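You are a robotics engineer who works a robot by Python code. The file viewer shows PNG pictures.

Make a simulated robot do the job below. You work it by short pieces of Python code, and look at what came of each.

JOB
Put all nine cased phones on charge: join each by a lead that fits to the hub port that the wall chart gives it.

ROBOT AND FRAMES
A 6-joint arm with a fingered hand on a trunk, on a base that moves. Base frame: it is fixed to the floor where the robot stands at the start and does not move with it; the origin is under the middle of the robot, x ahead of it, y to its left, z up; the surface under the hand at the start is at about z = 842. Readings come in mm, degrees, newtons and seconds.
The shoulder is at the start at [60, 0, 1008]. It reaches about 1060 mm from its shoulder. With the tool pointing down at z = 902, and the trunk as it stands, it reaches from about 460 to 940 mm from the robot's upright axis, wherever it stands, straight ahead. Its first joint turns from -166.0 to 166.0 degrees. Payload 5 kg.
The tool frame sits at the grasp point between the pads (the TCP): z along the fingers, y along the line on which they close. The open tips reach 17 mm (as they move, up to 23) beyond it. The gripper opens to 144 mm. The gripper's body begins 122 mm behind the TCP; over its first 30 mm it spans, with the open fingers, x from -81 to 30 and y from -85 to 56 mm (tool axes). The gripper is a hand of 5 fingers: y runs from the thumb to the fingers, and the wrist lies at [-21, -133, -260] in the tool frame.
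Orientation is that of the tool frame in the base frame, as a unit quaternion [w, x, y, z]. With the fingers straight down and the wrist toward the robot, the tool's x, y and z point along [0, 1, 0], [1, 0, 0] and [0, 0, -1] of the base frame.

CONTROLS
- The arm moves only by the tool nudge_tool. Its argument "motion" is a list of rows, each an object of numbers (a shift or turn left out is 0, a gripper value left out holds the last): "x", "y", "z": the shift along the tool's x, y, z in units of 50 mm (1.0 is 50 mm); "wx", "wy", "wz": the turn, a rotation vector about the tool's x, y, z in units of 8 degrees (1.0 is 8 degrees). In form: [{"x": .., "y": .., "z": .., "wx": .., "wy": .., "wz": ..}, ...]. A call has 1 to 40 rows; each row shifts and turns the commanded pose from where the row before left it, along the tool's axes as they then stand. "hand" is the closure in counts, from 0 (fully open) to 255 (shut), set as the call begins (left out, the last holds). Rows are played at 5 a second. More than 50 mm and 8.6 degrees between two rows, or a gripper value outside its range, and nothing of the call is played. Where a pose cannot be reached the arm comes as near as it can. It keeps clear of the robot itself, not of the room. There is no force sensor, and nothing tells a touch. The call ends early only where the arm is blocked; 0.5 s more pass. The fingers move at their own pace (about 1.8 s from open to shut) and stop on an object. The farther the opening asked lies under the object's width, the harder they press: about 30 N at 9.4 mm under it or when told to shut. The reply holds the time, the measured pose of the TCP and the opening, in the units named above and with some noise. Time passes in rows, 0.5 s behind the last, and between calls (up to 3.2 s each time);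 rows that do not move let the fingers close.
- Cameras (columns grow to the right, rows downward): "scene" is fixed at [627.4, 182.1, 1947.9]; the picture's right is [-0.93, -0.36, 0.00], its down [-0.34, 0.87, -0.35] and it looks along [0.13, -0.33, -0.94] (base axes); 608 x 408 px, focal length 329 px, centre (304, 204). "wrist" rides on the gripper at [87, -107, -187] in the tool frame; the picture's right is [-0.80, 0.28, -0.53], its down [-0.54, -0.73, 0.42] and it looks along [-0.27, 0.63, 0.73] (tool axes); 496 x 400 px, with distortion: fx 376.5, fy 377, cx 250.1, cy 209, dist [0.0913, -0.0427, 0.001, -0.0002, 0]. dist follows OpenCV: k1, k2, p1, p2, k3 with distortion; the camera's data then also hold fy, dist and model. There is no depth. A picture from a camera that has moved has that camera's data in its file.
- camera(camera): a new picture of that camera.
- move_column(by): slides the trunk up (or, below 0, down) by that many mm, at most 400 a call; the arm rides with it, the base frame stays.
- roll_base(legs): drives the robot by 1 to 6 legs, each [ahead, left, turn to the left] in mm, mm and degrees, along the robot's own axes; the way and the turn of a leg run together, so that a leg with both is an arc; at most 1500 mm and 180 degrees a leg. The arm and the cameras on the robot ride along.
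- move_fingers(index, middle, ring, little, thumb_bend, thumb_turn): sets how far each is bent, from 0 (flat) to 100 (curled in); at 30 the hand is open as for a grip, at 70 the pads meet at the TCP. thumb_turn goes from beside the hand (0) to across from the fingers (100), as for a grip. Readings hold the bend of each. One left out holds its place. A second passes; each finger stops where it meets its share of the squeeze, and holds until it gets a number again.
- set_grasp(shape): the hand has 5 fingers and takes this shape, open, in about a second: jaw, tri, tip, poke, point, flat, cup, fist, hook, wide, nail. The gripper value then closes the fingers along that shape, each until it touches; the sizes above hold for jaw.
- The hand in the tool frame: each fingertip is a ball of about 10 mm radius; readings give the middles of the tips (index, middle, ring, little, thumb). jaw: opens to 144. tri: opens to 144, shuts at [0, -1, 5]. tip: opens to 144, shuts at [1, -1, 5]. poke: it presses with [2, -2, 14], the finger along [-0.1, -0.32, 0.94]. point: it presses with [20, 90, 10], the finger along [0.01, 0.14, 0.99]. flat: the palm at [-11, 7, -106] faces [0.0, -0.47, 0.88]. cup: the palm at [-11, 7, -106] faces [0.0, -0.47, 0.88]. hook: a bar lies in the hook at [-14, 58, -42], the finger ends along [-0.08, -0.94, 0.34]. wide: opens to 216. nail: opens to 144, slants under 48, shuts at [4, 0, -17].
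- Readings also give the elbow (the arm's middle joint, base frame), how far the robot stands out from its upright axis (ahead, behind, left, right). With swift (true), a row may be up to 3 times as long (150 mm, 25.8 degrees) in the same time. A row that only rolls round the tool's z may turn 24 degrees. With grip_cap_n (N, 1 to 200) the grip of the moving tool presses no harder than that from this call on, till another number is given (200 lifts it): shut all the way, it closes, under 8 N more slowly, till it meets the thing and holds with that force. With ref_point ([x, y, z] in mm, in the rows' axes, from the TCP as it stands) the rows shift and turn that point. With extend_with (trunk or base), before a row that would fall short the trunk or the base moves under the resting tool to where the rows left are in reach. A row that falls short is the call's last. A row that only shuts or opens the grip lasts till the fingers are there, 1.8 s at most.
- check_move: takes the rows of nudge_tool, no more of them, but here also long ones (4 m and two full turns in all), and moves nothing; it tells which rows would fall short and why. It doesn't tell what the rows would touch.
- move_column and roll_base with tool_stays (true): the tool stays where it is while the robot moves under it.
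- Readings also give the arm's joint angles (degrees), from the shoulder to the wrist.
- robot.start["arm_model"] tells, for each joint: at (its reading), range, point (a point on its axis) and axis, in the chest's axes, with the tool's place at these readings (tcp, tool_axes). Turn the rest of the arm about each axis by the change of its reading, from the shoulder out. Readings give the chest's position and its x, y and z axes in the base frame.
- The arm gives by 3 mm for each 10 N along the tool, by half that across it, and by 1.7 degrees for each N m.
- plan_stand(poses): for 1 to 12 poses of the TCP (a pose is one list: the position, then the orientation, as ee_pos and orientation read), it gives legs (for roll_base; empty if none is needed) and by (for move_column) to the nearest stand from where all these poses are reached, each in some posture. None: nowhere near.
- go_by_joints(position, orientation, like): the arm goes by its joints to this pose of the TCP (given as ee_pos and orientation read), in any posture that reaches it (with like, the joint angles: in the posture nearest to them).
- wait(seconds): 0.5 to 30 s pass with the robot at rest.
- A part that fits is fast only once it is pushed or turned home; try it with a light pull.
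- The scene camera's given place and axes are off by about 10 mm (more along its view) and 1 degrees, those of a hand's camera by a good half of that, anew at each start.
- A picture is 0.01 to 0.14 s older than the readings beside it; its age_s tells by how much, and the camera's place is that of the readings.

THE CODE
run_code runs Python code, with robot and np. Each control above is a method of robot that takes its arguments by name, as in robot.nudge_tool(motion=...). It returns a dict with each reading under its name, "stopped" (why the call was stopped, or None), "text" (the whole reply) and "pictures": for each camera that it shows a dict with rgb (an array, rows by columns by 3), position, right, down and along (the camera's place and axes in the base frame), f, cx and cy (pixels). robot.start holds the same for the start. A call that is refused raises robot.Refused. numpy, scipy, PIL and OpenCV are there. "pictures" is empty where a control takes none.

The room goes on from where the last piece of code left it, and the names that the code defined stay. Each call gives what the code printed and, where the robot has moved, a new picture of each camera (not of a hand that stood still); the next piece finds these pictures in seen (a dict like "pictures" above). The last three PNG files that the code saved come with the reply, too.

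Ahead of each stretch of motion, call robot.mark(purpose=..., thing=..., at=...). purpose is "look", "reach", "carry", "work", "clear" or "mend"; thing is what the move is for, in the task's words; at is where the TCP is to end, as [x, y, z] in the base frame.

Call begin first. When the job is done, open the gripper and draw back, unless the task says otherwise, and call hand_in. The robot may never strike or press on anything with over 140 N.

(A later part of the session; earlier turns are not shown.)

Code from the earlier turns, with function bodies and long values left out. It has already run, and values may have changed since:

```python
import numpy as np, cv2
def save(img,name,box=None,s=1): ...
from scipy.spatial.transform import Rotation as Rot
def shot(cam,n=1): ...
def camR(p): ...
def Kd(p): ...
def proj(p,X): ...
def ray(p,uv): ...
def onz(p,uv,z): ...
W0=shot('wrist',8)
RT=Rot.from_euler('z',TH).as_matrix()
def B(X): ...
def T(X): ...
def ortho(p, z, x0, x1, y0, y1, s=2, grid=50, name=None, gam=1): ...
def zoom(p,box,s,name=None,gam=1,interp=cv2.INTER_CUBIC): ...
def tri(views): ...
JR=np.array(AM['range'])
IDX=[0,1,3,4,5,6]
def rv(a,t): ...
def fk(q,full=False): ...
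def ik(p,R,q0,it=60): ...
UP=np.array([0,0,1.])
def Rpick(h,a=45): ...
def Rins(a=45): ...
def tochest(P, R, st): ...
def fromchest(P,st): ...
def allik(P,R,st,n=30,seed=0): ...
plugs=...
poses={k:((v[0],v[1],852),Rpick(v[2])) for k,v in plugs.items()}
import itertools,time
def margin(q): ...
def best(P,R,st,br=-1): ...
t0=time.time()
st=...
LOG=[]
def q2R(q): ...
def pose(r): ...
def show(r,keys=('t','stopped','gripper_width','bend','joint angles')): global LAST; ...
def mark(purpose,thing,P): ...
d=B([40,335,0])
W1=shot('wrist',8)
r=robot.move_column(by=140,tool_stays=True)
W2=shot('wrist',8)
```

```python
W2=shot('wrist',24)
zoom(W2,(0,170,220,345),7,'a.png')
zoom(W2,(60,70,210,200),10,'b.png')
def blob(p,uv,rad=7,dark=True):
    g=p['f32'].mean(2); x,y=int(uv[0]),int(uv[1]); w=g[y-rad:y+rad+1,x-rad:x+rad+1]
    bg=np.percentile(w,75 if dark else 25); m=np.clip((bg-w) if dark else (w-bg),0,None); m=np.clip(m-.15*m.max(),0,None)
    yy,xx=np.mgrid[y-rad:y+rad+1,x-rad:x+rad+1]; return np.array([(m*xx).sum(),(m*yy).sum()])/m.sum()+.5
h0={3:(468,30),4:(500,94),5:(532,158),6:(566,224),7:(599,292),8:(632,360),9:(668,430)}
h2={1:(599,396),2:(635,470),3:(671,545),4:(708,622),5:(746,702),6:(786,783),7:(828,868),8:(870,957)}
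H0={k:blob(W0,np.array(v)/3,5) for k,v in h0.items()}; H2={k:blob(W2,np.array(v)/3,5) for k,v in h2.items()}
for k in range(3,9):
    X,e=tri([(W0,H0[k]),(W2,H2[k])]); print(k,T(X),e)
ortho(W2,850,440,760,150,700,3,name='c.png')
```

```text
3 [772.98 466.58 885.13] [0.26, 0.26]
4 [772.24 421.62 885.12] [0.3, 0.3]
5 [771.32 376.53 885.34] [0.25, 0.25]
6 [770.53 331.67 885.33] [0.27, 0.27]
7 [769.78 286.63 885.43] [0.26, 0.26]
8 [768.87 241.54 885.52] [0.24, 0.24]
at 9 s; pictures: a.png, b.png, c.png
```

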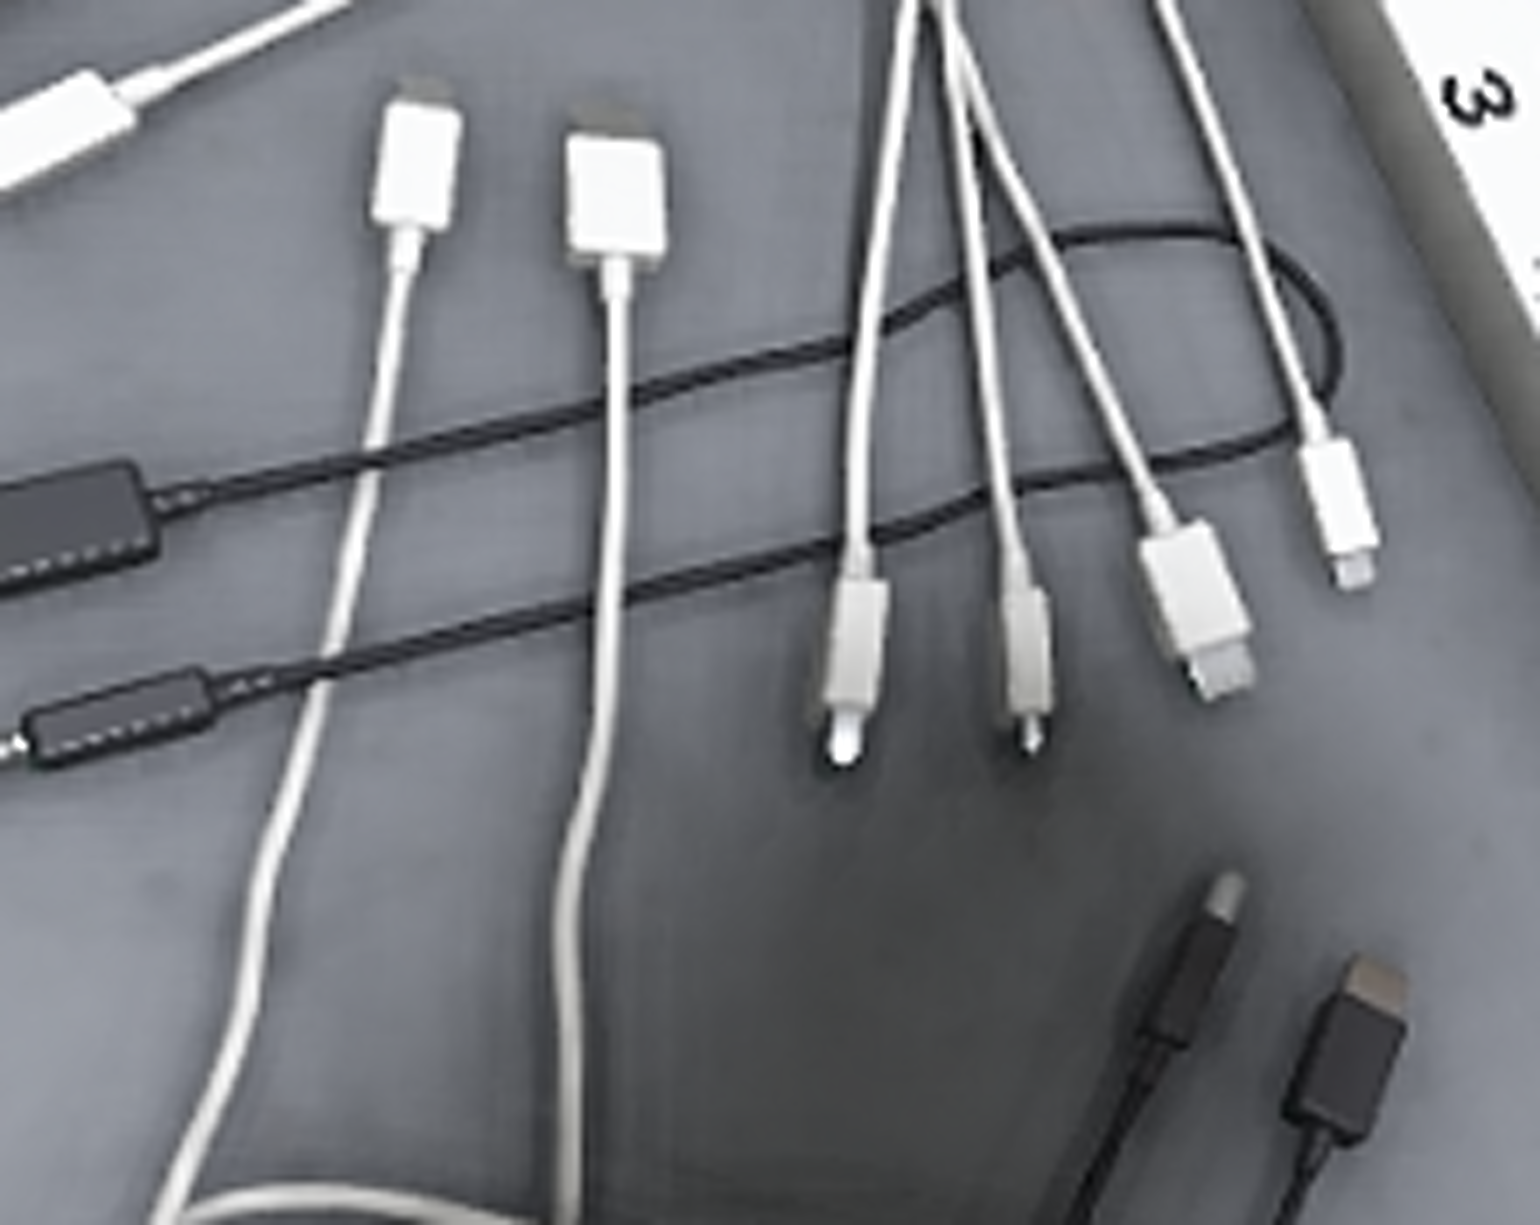

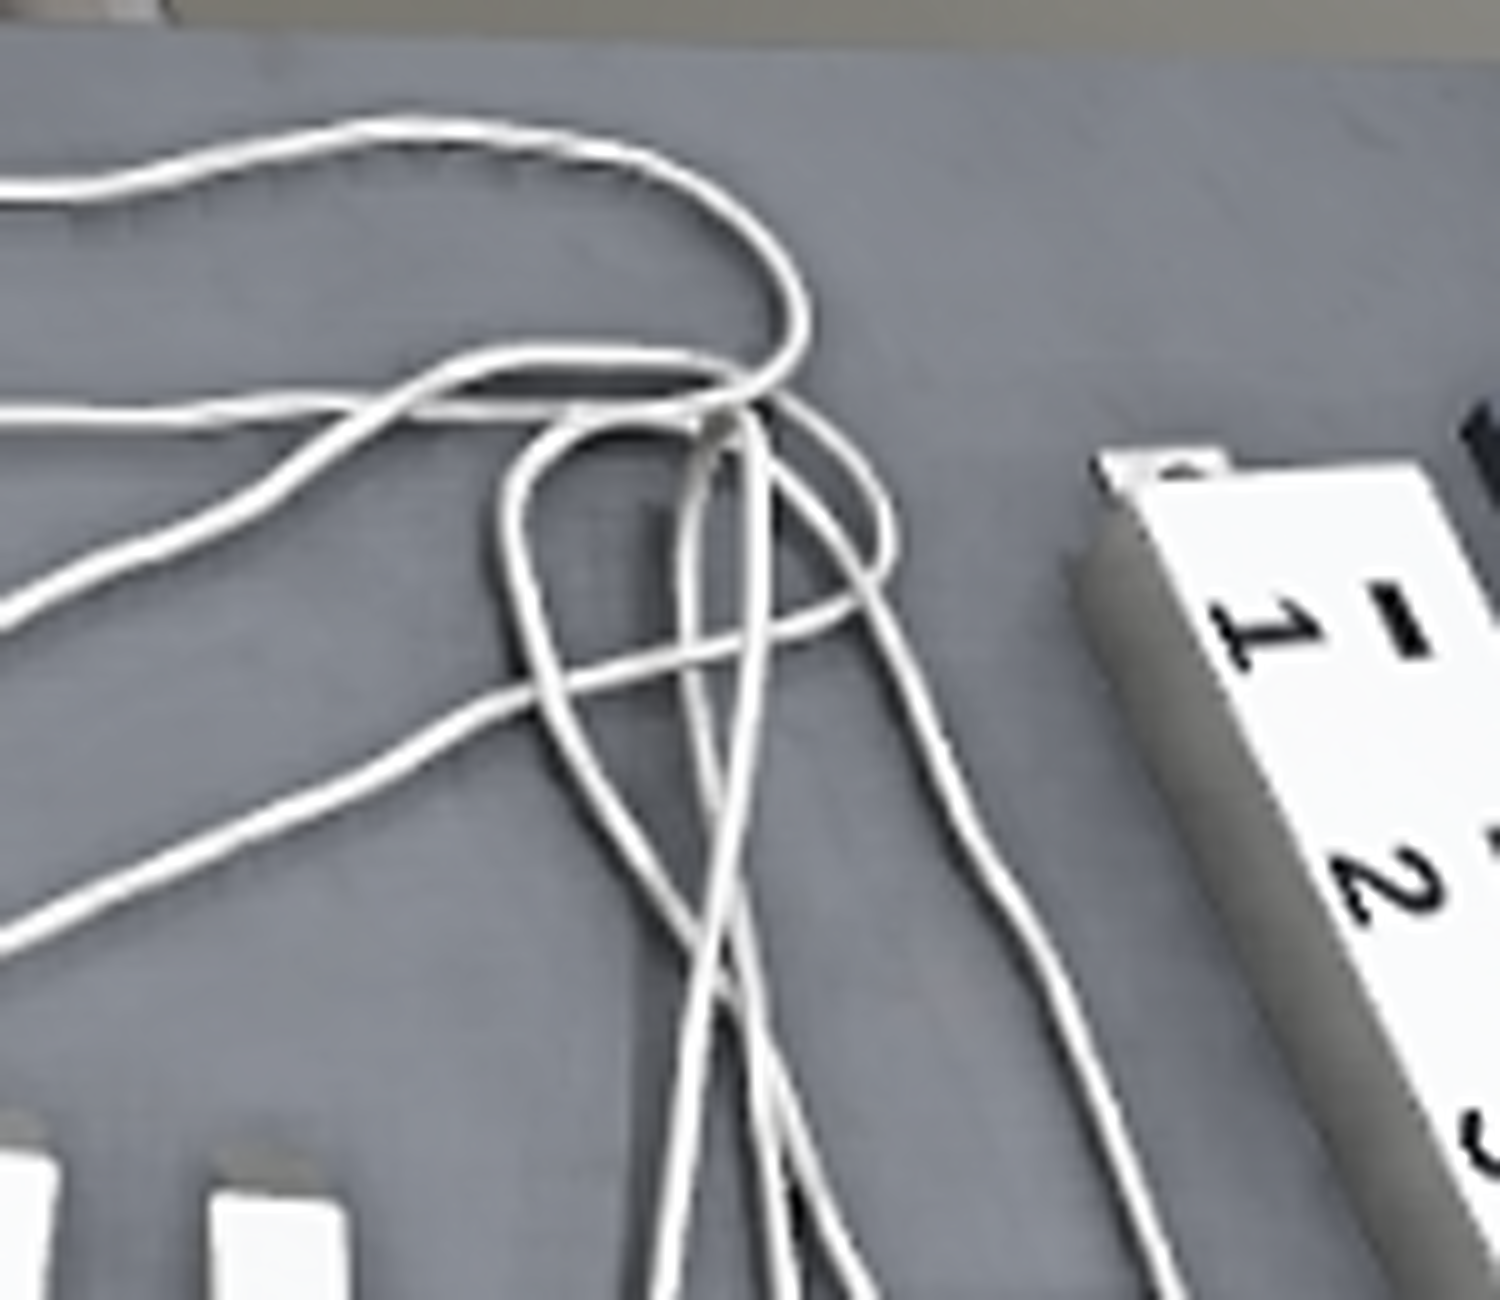

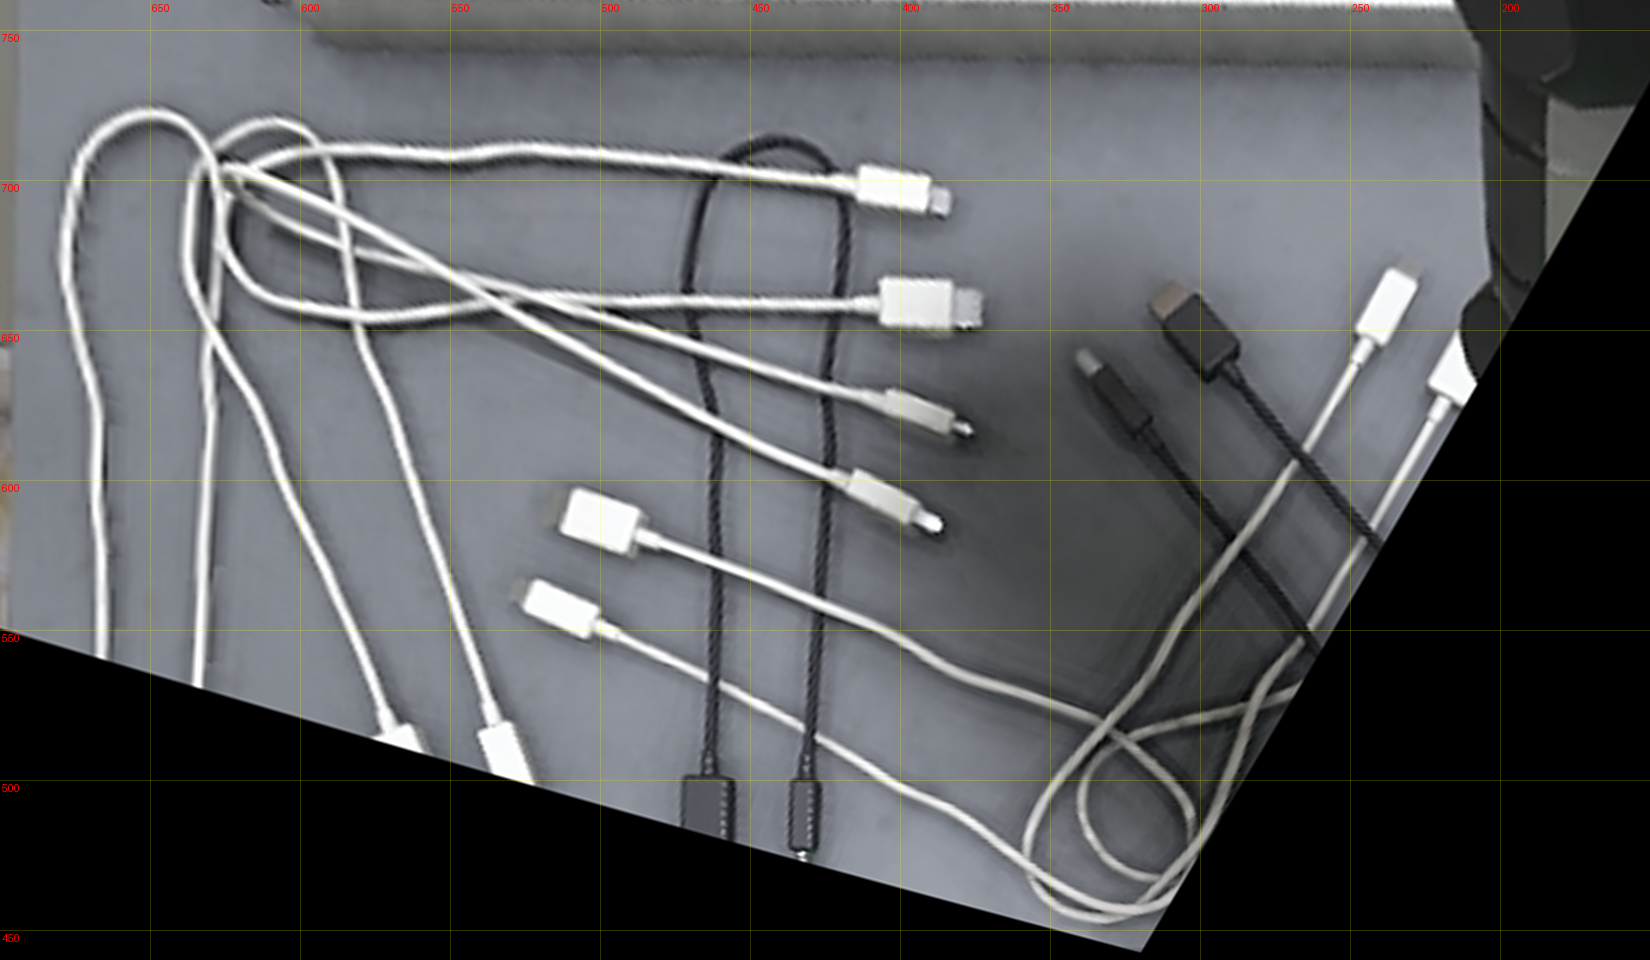

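```python
from scipy.interpolate import CubicSpline, PchipInterpolator
from scipy.spatial.transform import Slerp
def stand():
    c=T(LAST['chest position']); ax=T(np.array(LAST['chest axes'][0])); return (c[0],c[1],np.degrees(np.arctan2(ax[1],ax[0])),c[2])
Pa,Ra=pose(LOG[-1]); Pb,Rb_=pose(LOG[-2])
CMD=[(Pa+Pb)/2,Rot.from_matrix([Ra,Rb_]).mean().as_matrix()]
BOX={'table':((447,-2000,700),(1000,690,845)),'hub':((738,165,800),(794,592,885)),'front':((834,195,800),(856,560,1006)),'back':((888,145,800),(912,612,1042)),'wall':((995,-2000,0),(1200,2000,2500)),'board':((790,-450,800),(1000,52,1140))}
HS={'palm':((-24,-10,-125),58),'palm2':((-21,-65,-185),50),'wrist':((-21,-133,-260),48),'cam':((90,-112,-195),32),'curl':((-55,25,-60),28),'knuckle':((12,50,-70),16),'thumb':((0,-55,-90),24)}
def clear(P,R,q,st):
    pts=fromchest(fk(q,True)[2],st); S=[(k,P+R@np.array(c,float),r) for k,(c,r) in HS.items()]
    for n,a,b,r in(('upper',1,2,65),('fore',3,4,52),('wr',4,5,50)):
        S+=[(n,pts[a]+(pts[b]-pts[a])*t,r) for t in np.linspace(0,1,6)]
    out=[]
    for k,c,r in S:
        for o,(lo,hi) in BOX.items():
            out.append((float(np.linalg.norm(np.maximum(np.maximum(np.array(lo)-c,c-np.array(hi)),0))-r),k,o))
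    return min(out)
def plan(wps,v=36,w=7.5,acc=3,start=None):
    "smooth path through waypoints (P,R); returns the pose after each row"
    s0=start or CMD
    Ps=np.array([s0[0]]+[np.array(p,float) for p,_ in wps]); Rs=[s0[1]]
    for _,r in wps: Rs.append(Rs[-1] if r is None else r)
    Rs=Rot.from_matrix(np.array(Rs))
    d=np.maximum(np.linalg.norm(np.diff(Ps,axis=0),axis=1)/v,np.degrees((Rs[1:]*Rs[:-1].inv()).magnitude())/w)+1e-6
    s=np.r_[0,np.cumsum(d)]; f=PchipInterpolator(s,Ps); g=Slerp(s,Rs)
    u=np.linspace(0,s[-1],600); pp=f(u); rr=g(u)
    c=np.r_[0,np.cumsum(np.maximum(np.linalg.norm(np.diff(pp,axis=0),axis=1)/v,np.degrees((rr[1:]*rr[:-1].inv()).magnitude())/w)+1e-9)]
    n=1
    while True:
        k=np.arange(n); wt=np.minimum(1,np.minimum((k+1)/acc,(n-k)/acc))
        if wt.sum()>=c[-1]: break
        n+=1
    uu=np.clip(np.interp(np.cumsum(wt)/wt.sum()*c[-1],c,u),0,s[-1])
    return [(f(x),g(x).as_matrix()) for x in uu]
def rows_of(path,start=None):
    P,R=start or CMD; rows=[]
    for p,r in path:
        d=R.T@(p-P)/50; w=np.degrees(Rot.from_matrix(R.T@r).as_rotvec())/8
        rows.append(dict(zip(('x','y','z','wx','wy','wz'),[float(round(v,5)) for v in (*d,*w)]))); P,R=p,r
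    return rows
def sim(path,q=None,verbose=False,st=None):
    st=st or stand(); q=np.array(LAST['joint angles'] if q is None else q,float); worst=(1e9,); jump=0; err=0; mg=1e9; q5=[]
    for p,r in path:
        qn,e=ik(*tochest(p,r,st),q); jump=max(jump,np.abs(qn-q).max()); err=max(err,e); q=qn; mg=min(mg,margin(q)); q5.append(abs(q[5]))
        c=clear(p,r,q,st); worst=min(worst,c)
        if verbose: print(p.round(0),q.round(0),round(e,1),c)
    print('  sim: rows',len(path),'err %.1f jump %.0f margin %.0f q5 %.0f..%.0f'%(err,jump,mg,min(q5),max(q5)),'clear %.0f'%worst[0],worst[1:],'q',q.round(0))
    return err<1 and jump<30 and worst[0]>0,q
CAMLOG=[]
def run(path,hand=None,cap=None,still=0,quiet=False):
    global CMD
    path=list(path)+[path[-1] if len(path) else tuple(CMD)]*still
    for i in range(0,len(path),40):
        seg=path[i:i+40]; kw={}
        if hand is not None and i==0: kw['hand']=hand
        if cap is not None and i==0: kw['grip_cap_n']=cap
        r=robot.nudge_tool(motion=rows_of(seg),**kw); CMD=[np.array(seg[-1][0]),np.array(seg[-1][1])]
        P_,R_=pose(r); show(r,('t','gripper_width') if quiet else ('t','stopped','gripper_width','bend','joint angles'))
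        print('   meas-cmd',(P_-CMD[0]).round(1),np.degrees(Rot.from_matrix(R_@CMD[1].T).as_rotvec()).round(2))
        CAMLOG.append((CMD[0].copy(),CMD[1].copy(),P_,R_,{k:v for k,v in r['pictures'].get('wrist',{}).items() if k!='rgb'}))
        if r['stopped']:
            print(r['text']); CMD=[P_,R_]; raise RuntimeError('stopped')
    return r
def go(wps,hand=None,cap=None,force=False,still=0,**k):
    path=plan(wps,**k); ok,q=sim(path)
    if not(ok or force): raise RuntimeError('path not ok')
    return run(path,hand,cap,still)
# bench height from the two wrist views: L3A top corners, L9A
for n,a,b in [('L3A top front corner',(30+553/7,20+262/7),(1250/7,170+625/7)),('L3A top rear',(30+517/7,20+172/7),(1203/7,170+522/7)),('L3A top rear2',(30+455/7,20+174/7),(1143/7,170+540/7)),('L3A top front2',(30+497/7,20+268/7),(1180/7,170+645/7)),('white port',None,None)][:4]:
    X,e=tri([(W0,a),(W2,b)]); print(n,T(X),e)
print(stand())
path=plan([((520,520,1020),Rpick(160,25)),((505,660,930),Rpick(180,45))]); sim(path,verbose=True)
```

```text
L3A top front corner [659.67 381.59 863.11] [0.13, 0.13]
L3A top rear [659.   403.07 865.7 ] [0.86, 0.86]
L3A top rear2 [646.92 404.11 863.  ] [0.34, 0.34]
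L3A top front2 [648.32 383.55 858.12] [1.0, 1.0]
(np.float64(41.41003040009259), np.float64(329.4761135230647), np.float64(38.61512360985119), np.float64(1147.9))
[ 548.  315. 1122.] [  61.   -4.    0.  117.   22.   67. -100.] 0.0 (261.28299588977353, 'curl', 'front')
[ 545.  335. 1113.] [  59.   -3.    0.  116.   21.   69. -101.] 0.0 (254.41685039523526, 'curl', 'front')
[ 540.  366. 1099.] [  56.    0.    0.  116.   21.   71. -102.] 0.0 (244.48399573058305, 'curl', 'front')
[ 536.  397. 1085.] [  53.    3.    0.  115.   21.   74. -104.] 0.0 (235.24601297289735, 'curl', 'front')
[ 532.  427. 1070.] [  50.    7.    0.  114.   21.   76. -105.] 0.0 (227.00586571954545, 'curl', 'front')
[ 528.  457. 1054.] [  47.   11.    0.  112.   22.   78. -107.] 0.0 (220.07433462107727, 'curl', 'front')
[ 524.  487. 1038.] [  44.   15.    0.  110.   22.   81. -109.] 0.0 (200.90678413374485, 'curl', 'table')
[ 520.  517. 1022.] [  41.   20.    0.  108.   22.   83. -110.] 0.0 (180.30323079921232, 'curl', 'table')
[ 517.  546. 1005.] [  37.   25.    0.  104.   21.   86. -110.] 0.0 (157.75216635457446, 'curl', 'table')
[514. 575. 987.] [  34.   31.    0.   99.   19.   90. -110.] 0.0 (134.25752451524806, 'curl', 'table')
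[511. 604. 968.] [  30.   37.    0.   94.   18.   94. -111.] 0.0 (110.12901238310815, 'curl', 'table')
[508. 632. 949.] [  27.   44.    0.   87.   16.   98. -111.] 0.0 (85.50969576685702, 'curl', 'table')
[506. 651. 937.] [  25.   49.    0.   82.   15.  102. -112.] 0.0 (68.89156195755959, 'curl', 'table')
[505. 660. 930.] [  24.   51.    0.   80.   14.  104. -112.] 0.0 (60.53553390593265, 'curl', 'table')
  sim: rows 14 err 0.0 jump 7 margin 30 q5 67..104 clear 61 ('curl', 'table') q [  24.   51.    0.   80.   14.  104. -112.]
at 9 s; pictures: none, as the robot has not moved
```

```python
CP=np.array([87,-107,-187.]); 
_p0=robot.start; _R0=q2R(_p0['orientation']); CR=camR(W0)@_R0   # rows: right, down, along in tool axes
print(CR*100, _R0.T@(W0['position']-_p0['ee_pos']))
def vcam(P,R):
    p={k:W0[k] for k in('f','fy','cx','cy','dist')}; p['position']=B(np.array(P)+R@CP); M=CR@(RT@R).T
    p['right'],p['down'],p['along']=M; return p
pts={'L1s':(490,630,850),'L2s':(500,525,850),'L4s':(620,392,850),'L4A':(590,402,850),'L5s':(487,430,850),'L6s':(555,512,850),'L3s':(695,400,850),'L9s':(625,327,850),'h1':(774,556,880),'h3':(773,466,880),'h5':(771,376,880)}
for P_,R_ in [((600,400,980),Rpick(135,10)),((620,400,960),Rpick(150,15)),((600,430,960),Rpick(150,25)),((560,520,950),Rpick(170,35)),((505,660,920),Rpick(180,45))]:
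    c=vcam(P_,R_); print(P_,T(c['position']).round(0),{k:(*proj(c,B(v)).round(0).astype(int).tolist(),int(np.linalg.norm(B(v)-c['position']))) for k,v in pts.items()})
    print('   ',[q.round(0) for q in allik(P_,R_,stand(),10)])
```

```text
[[-79.6   28.44 -53.43]
 [-54.31 -72.53  42.3 ]
 [-26.73  62.69  73.18]] [  88.1 -106.9 -187.5]
(600, 400, 980) [ 487.  362. 1179.] {'L1s': (-16, 145, 424), 'L2s': (24, 245, 367), 'L4s': (215, 344, 356), 'L4A': (179, 346, 347), 'L5s': (30, 366, 336), 'L6s': (100, 242, 368), 'L3s': (277, 307, 391), 'L9s': (251, 420, 358), 'h1': (282, 156, 457), 'h3': (318, 220, 427), 'h5': (360, 296, 413)}
    [array([  52.,   17.,    0.,  114., -113.,  -56.,  104.]), array([  52.,   17.,    0.,  114.,   37.,   56., -106.])]
(620, 400, 960) [ 536.  325. 1163.] {'L1s': (45, 125, 439), 'L2s': (51, 215, 373), 'L4s': (210, 353, 331), 'L4A': (171, 345, 326), 'L5s': (21, 327, 333), 'L6s': (120, 226, 365), 'L3s': (289, 331, 359), 'L9s': (230, 447, 325), 'h1': (326, 175, 436), 'h3': (353, 246, 395), 'h5': (388, 339, 371)}
    [array([  52.,   30.,    0.,   99., -114.,  -73.,  106.]), array([  52.,   30.,    0.,   99.,   26.,   73., -115.])]
(600, 430, 960) [ 547.  337. 1166.] {'L1s': (90, 180, 434), 'L2s': (100, 266, 370), 'L4s': (265, 397, 329), 'L4A': (224, 391, 325), 'L5s': (79, 382, 334), 'L6s': (165, 270, 361), 'L3s': (348, 367, 354), 'L9s': (297, 503, 325), 'h1': (369, 193, 426), 'h3': (408, 267, 386), 'h5': (463, 370, 365)}
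    [array([  50.,   34.,    0.,   96., -110.,  -81.,  115.]), array([  50.,   34.,    0.,   96.,   23.,   81., -112.])]
(560, 520, 950) [ 577.  408. 1153.] {'L1s': (195, 236, 385), 'L2s': (180, 340, 333), 'L4s': (337, 608, 306), 'L4A': (282, 573, 303), 'L5s': (123, 486, 316), 'L6s': (245, 363, 321), 'L3s': (477, 609, 325), 'L9s': (353, 822, 317), 'h1': (551, 325, 367), 'h3': (611, 474, 341), 'h5': (709, 727, 336)}
    [array([  39.,   43.,    0.,   86., -107.,  -99.,  123.]), array([  39.,   43.,    0.,   86.,   12.,   99., -117.])]
(505, 660, 920) [ 576.  553. 1114.] {'L1s': (236, 380, 287), 'L2s': (188, 606, 275), 'L4s': (500, 1906, 312), 'L4A': (337, 1543, 304), 'L5s': (50, 961, 304), 'L6s': (292, 702, 267), 'L3s': (1161, 2572, 327), 'L9s': (677, 5212, 350), 'h1': (1145, 890, 306), 'h3': (2020, 2311, 318), 'h5': (-10000, -10000, 352)}
    [array([  24.,   52.,    0.,   79., -101., -103.,  132.]), array([  24.,   52.,    0.,   79.,   14.,  103., -112.])]
at 9 s; pictures: none, as the robot has not moved
```

```python
def R2q(R):
    q=Rot.from_matrix(RT@R).as_quat(); return [float(q[3]),float(q[0]),float(q[1]),float(q[2])]
def jsim(q1,q0=None):
    q0=np.array(LAST['joint angles']) if q0 is None else q0; st=stand(); Rb=Rot.from_euler('z',st[2],degrees=True).as_matrix(); out=[]
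    for t in np.linspace(0,1,11):
        q=q0+(q1-q0)*t; p,r=fk(q); p=fromchest(p,st); out.append((p.round(0).tolist(),clear(p,Rb@r,q,st)))
    return out
PA,RA=np.array([600,400,990.]),Rpick(135,10)
qA=[q for q in allik(PA,RA,stand(),10) if q[5]<0][0]
js=jsim(qA)
for j in js: print(j)
assert min(j[1][0] for j in js)>60
mark('reach','lead for the red phone',PA)
r=robot.set_grasp(shape='nail'); show(r); print(r['fingertips'])
r=robot.go_by_joints(position=B(PA).tolist(),orientation=R2q(RA),like=qA.tolist()); show(r); print(r['text'])
CMD=[PA,RA]
W3=shot('wrist',16); zoom(W3,(0,0,496,400),3,'a.png')
def campose(p):
    R=camR(p).T@CR; u,_,vt=np.linalg.svd(R); R=u@vt
    return T(p['position']-R@CP),RT.T@R
print(campose(W3)[0],np.degrees(Rot.from_matrix(campose(W3)[1]@RA.T).as_rotvec()))
```

```text
([550.0, 305.0, 1127.0], (264.7822686476903, 'curl', 'front'))
([552.0, 236.0, 1094.0], (215.68270813743726, 'curl', 'board'))
([570.0, 174.0, 1084.0], (171.57789315781102, 'curl', 'board'))
([605.0, 131.0, 1090.0], (133.76952098061292, 'curl', 'board'))
([652.0, 115.0, 1105.0], (103.70424600642747, 'curl', 'board'))
([702.0, 132.0, 1116.0], (90.91299338900492, 'curl', 'board'))
([740.0, 179.0, 1117.0], (107.99848579567404, 'curl', 'board'))
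([754.0, 246.0, 1100.0], (152.17067941677954, 'curl', 'board'))
([734.0, 317.0, 1068.0], (131.14753158228262, 'curl', 'front'))
([680.0, 373.0, 1028.0], (114.17015665772735, 'curl', 'front'))
([600.0, 400.0, 990.0], (143.6256053069687, 'curl', 'hub'))
TCP [ 548.9  304.5 1127.3] t=10.2 stopped=None gripper_width=140.0 bend=[32.0, 92.0, 94.0, 94.0, 31.0, 97.0] joint angles=[62.2, -4.8, 0.0, 116.7, 22.0, 65.7, -99.4]
[[0.4, 76.3, 4.7], [-12.3, -5.7, -65.0], [-36.4, -10.5, -74.3], [-51.4, -12.6, -82.7], [1.2, -82.5, 3.2]]
TCP [600.5 400.4 990.4] t=16.6 stopped=None gripper_width=140.0 bend=[32.0, 93.0, 95.0, 96.0, 32.0, 97.0] joint angles=[51.8, 16.1, 0.0, 113.9, -113.6, -56.7, 105.6]
t: 16.6
ee_pos: [719.4, -58.0, 990.4]
orientation: [-0.064, 0.663, 0.743, 0.06]
gripper_width: 140.0
shape: nail
bend: [32.0, 93.0, 95.0, 96.0, 32.0, 97.0]
fingertips: [[0.4, 76.3, 4.7], [-13.2, -4.9, -66.8], [-36.1, -9.5, -78.1], [-51.6, -11.7, -87.3], [1.2, -82.5, 3.2]]
joint angles: [51.8, 16.1, 0.0, 113.9, -113.6, -56.7, 105.6]
elbow: [382.1, 126.6, 1473.4]
trunk travel left (down, up): [-557.0, 33.0]
robot x, y, heading: [236.5, 235.5, 0.2]
stands out: [569.0, 319.0, 319.0, 432.0]
chest position: [237.1, 232.7, 1147.9]
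chest axes: [[1.0, 0.0055, -0.0005], [-0.0055, 1.0, 0.0006], [0.0005, -0.0006, 1.0]]
[599.42 399.77 990.49] [ 0.   -0.18 -0.28]
at 17 s; pictures: scene, wrist, a.png
```

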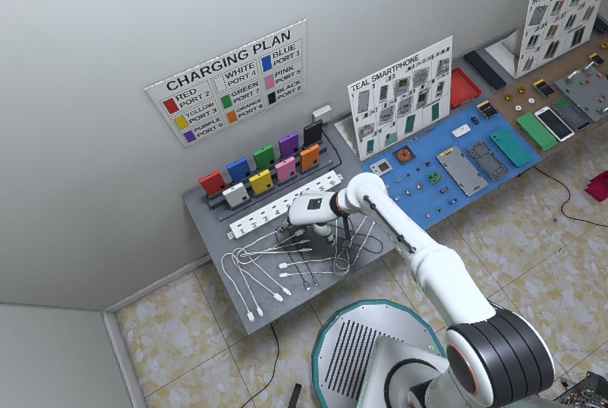

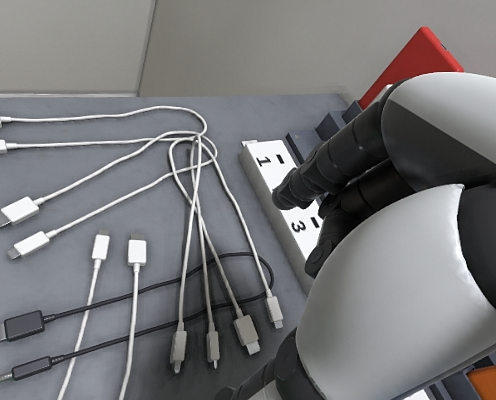

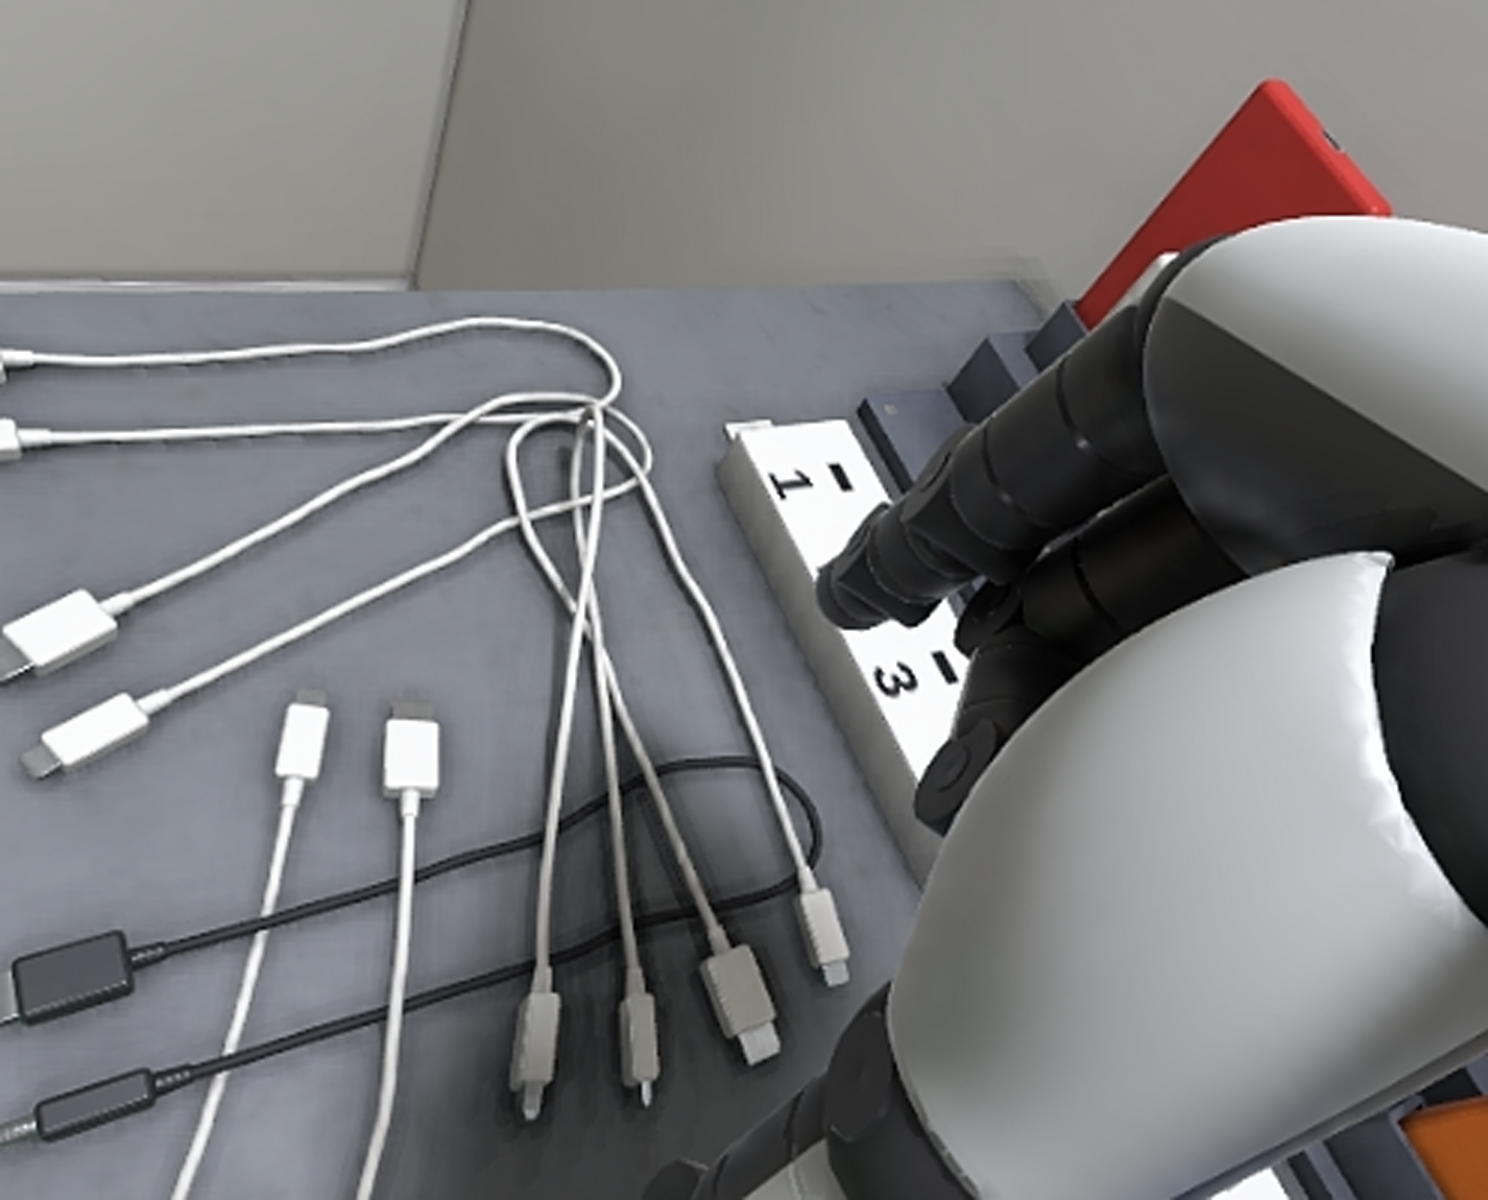

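```python
W3=shot('wrist',32)
zoom(W3,(160,285,295,380),11,'a.png',gam=.7)
zoom(W3,(0,190,160,390),7,'b.png',gam=.8)
zoom(W3,(410,20,470,80),14,'c.png',gam=.7)
```

```text
at 17 s; pictures: a.png, b.png, c.png
```

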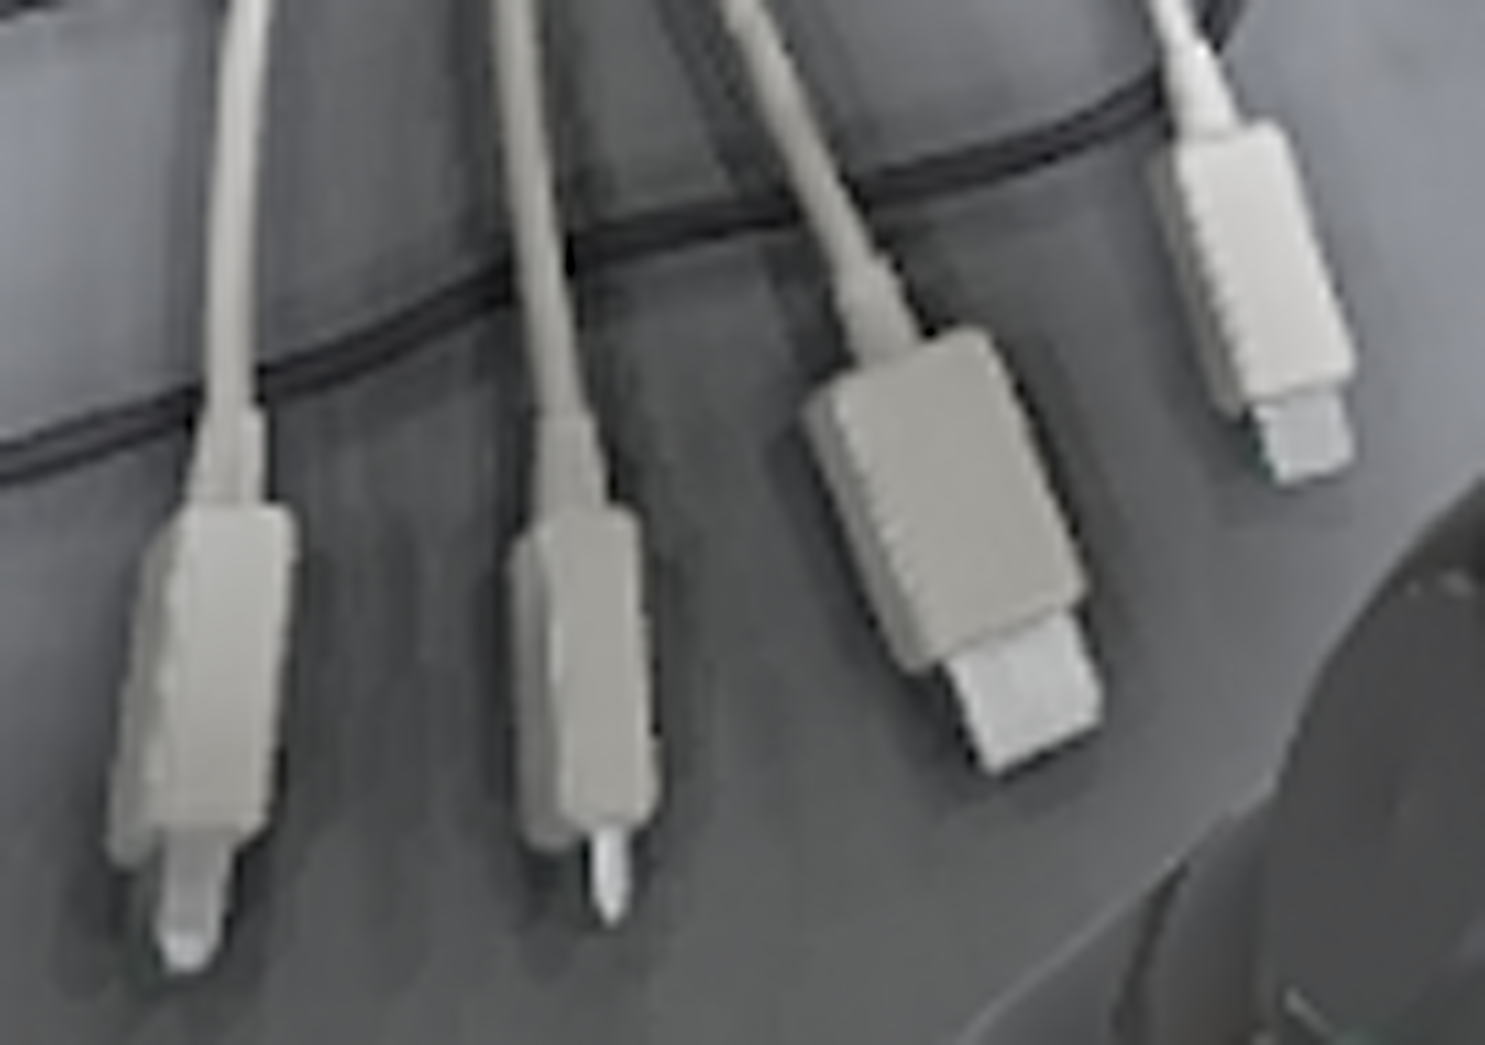

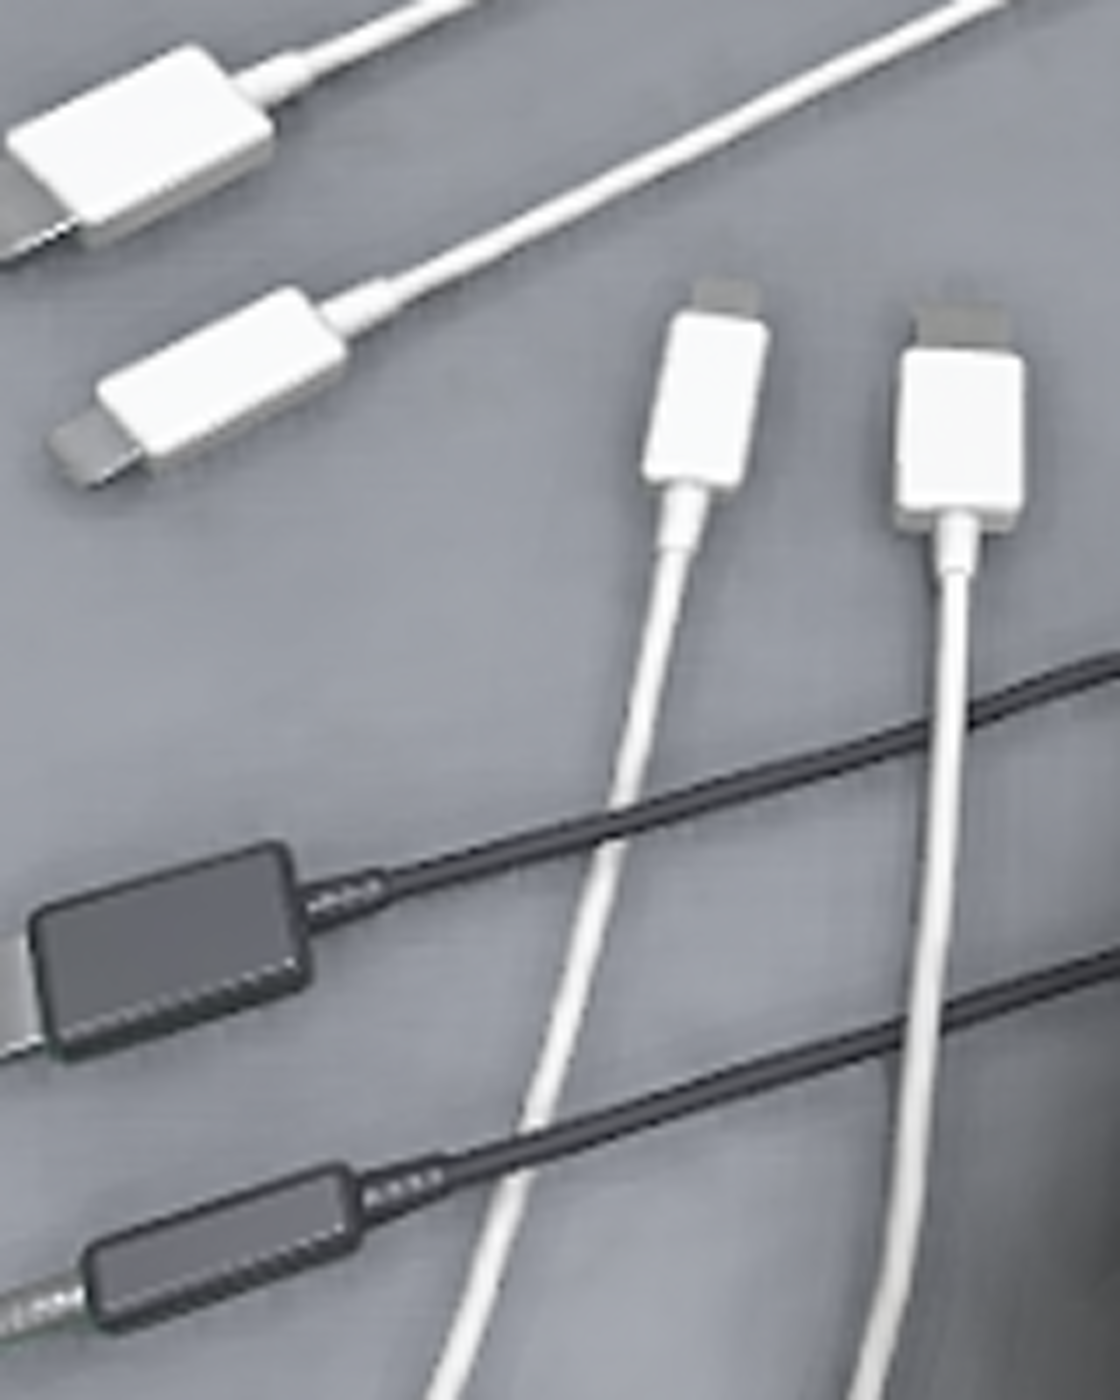

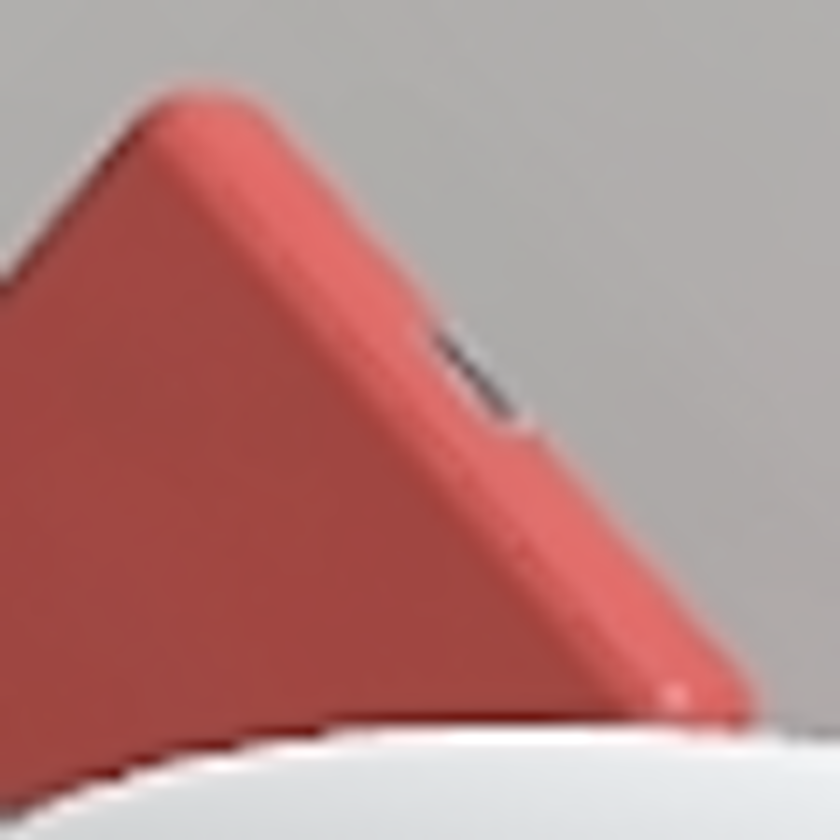

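```python
zoom(W2,(270,35,360,135),12,'a.png',gam=.75)
mark('reach','hub plug of the leftmost white lead',(510,655,940))
r=go([((545,540,970),Rpick(165,30)),((510,655,940),Rpick(180,45))],hand=195)
print(r['fingertips'])
W4=shot('wrist',16); zoom(W4,(0,0,496,400),3,'b.png')
print(campose(W4)[0]-CMD[0],np.degrees(Rot.from_matrix(campose(W4)[1]@CMD[1].T).as_rotvec()))
```

```text
sim: rows 11 err 0.0 jump 6 margin 34 q5 59..105 clear 71 ('curl', 'table') q [  25.   51.    0.   79. -101. -105.  134.]
TCP [508.8 656.3 939.5] t=19.3 stopped=None gripper_width=34.3 bend=[71.0, 93.0, 95.0, 96.0, 48.0, 100.0] joint angles=[24.5, 50.7, 0.0, 78.9, -100.6, -105.5, 134.4]
   meas-cmd [-1.2  1.3 -0.5] [0.07 0.02 0.38]
[[2.7, 26.3, -16.0], [-11.6, -4.9, -67.2], [-35.4, -10.8, -79.1], [-50.7, -11.6, -87.8], [2.9, -27.5, -17.5]]
[-1.29  0.13  1.71] [0.08 0.08 0.32]
at 19 s; pictures: scene, wrist, a.png, b.png
```

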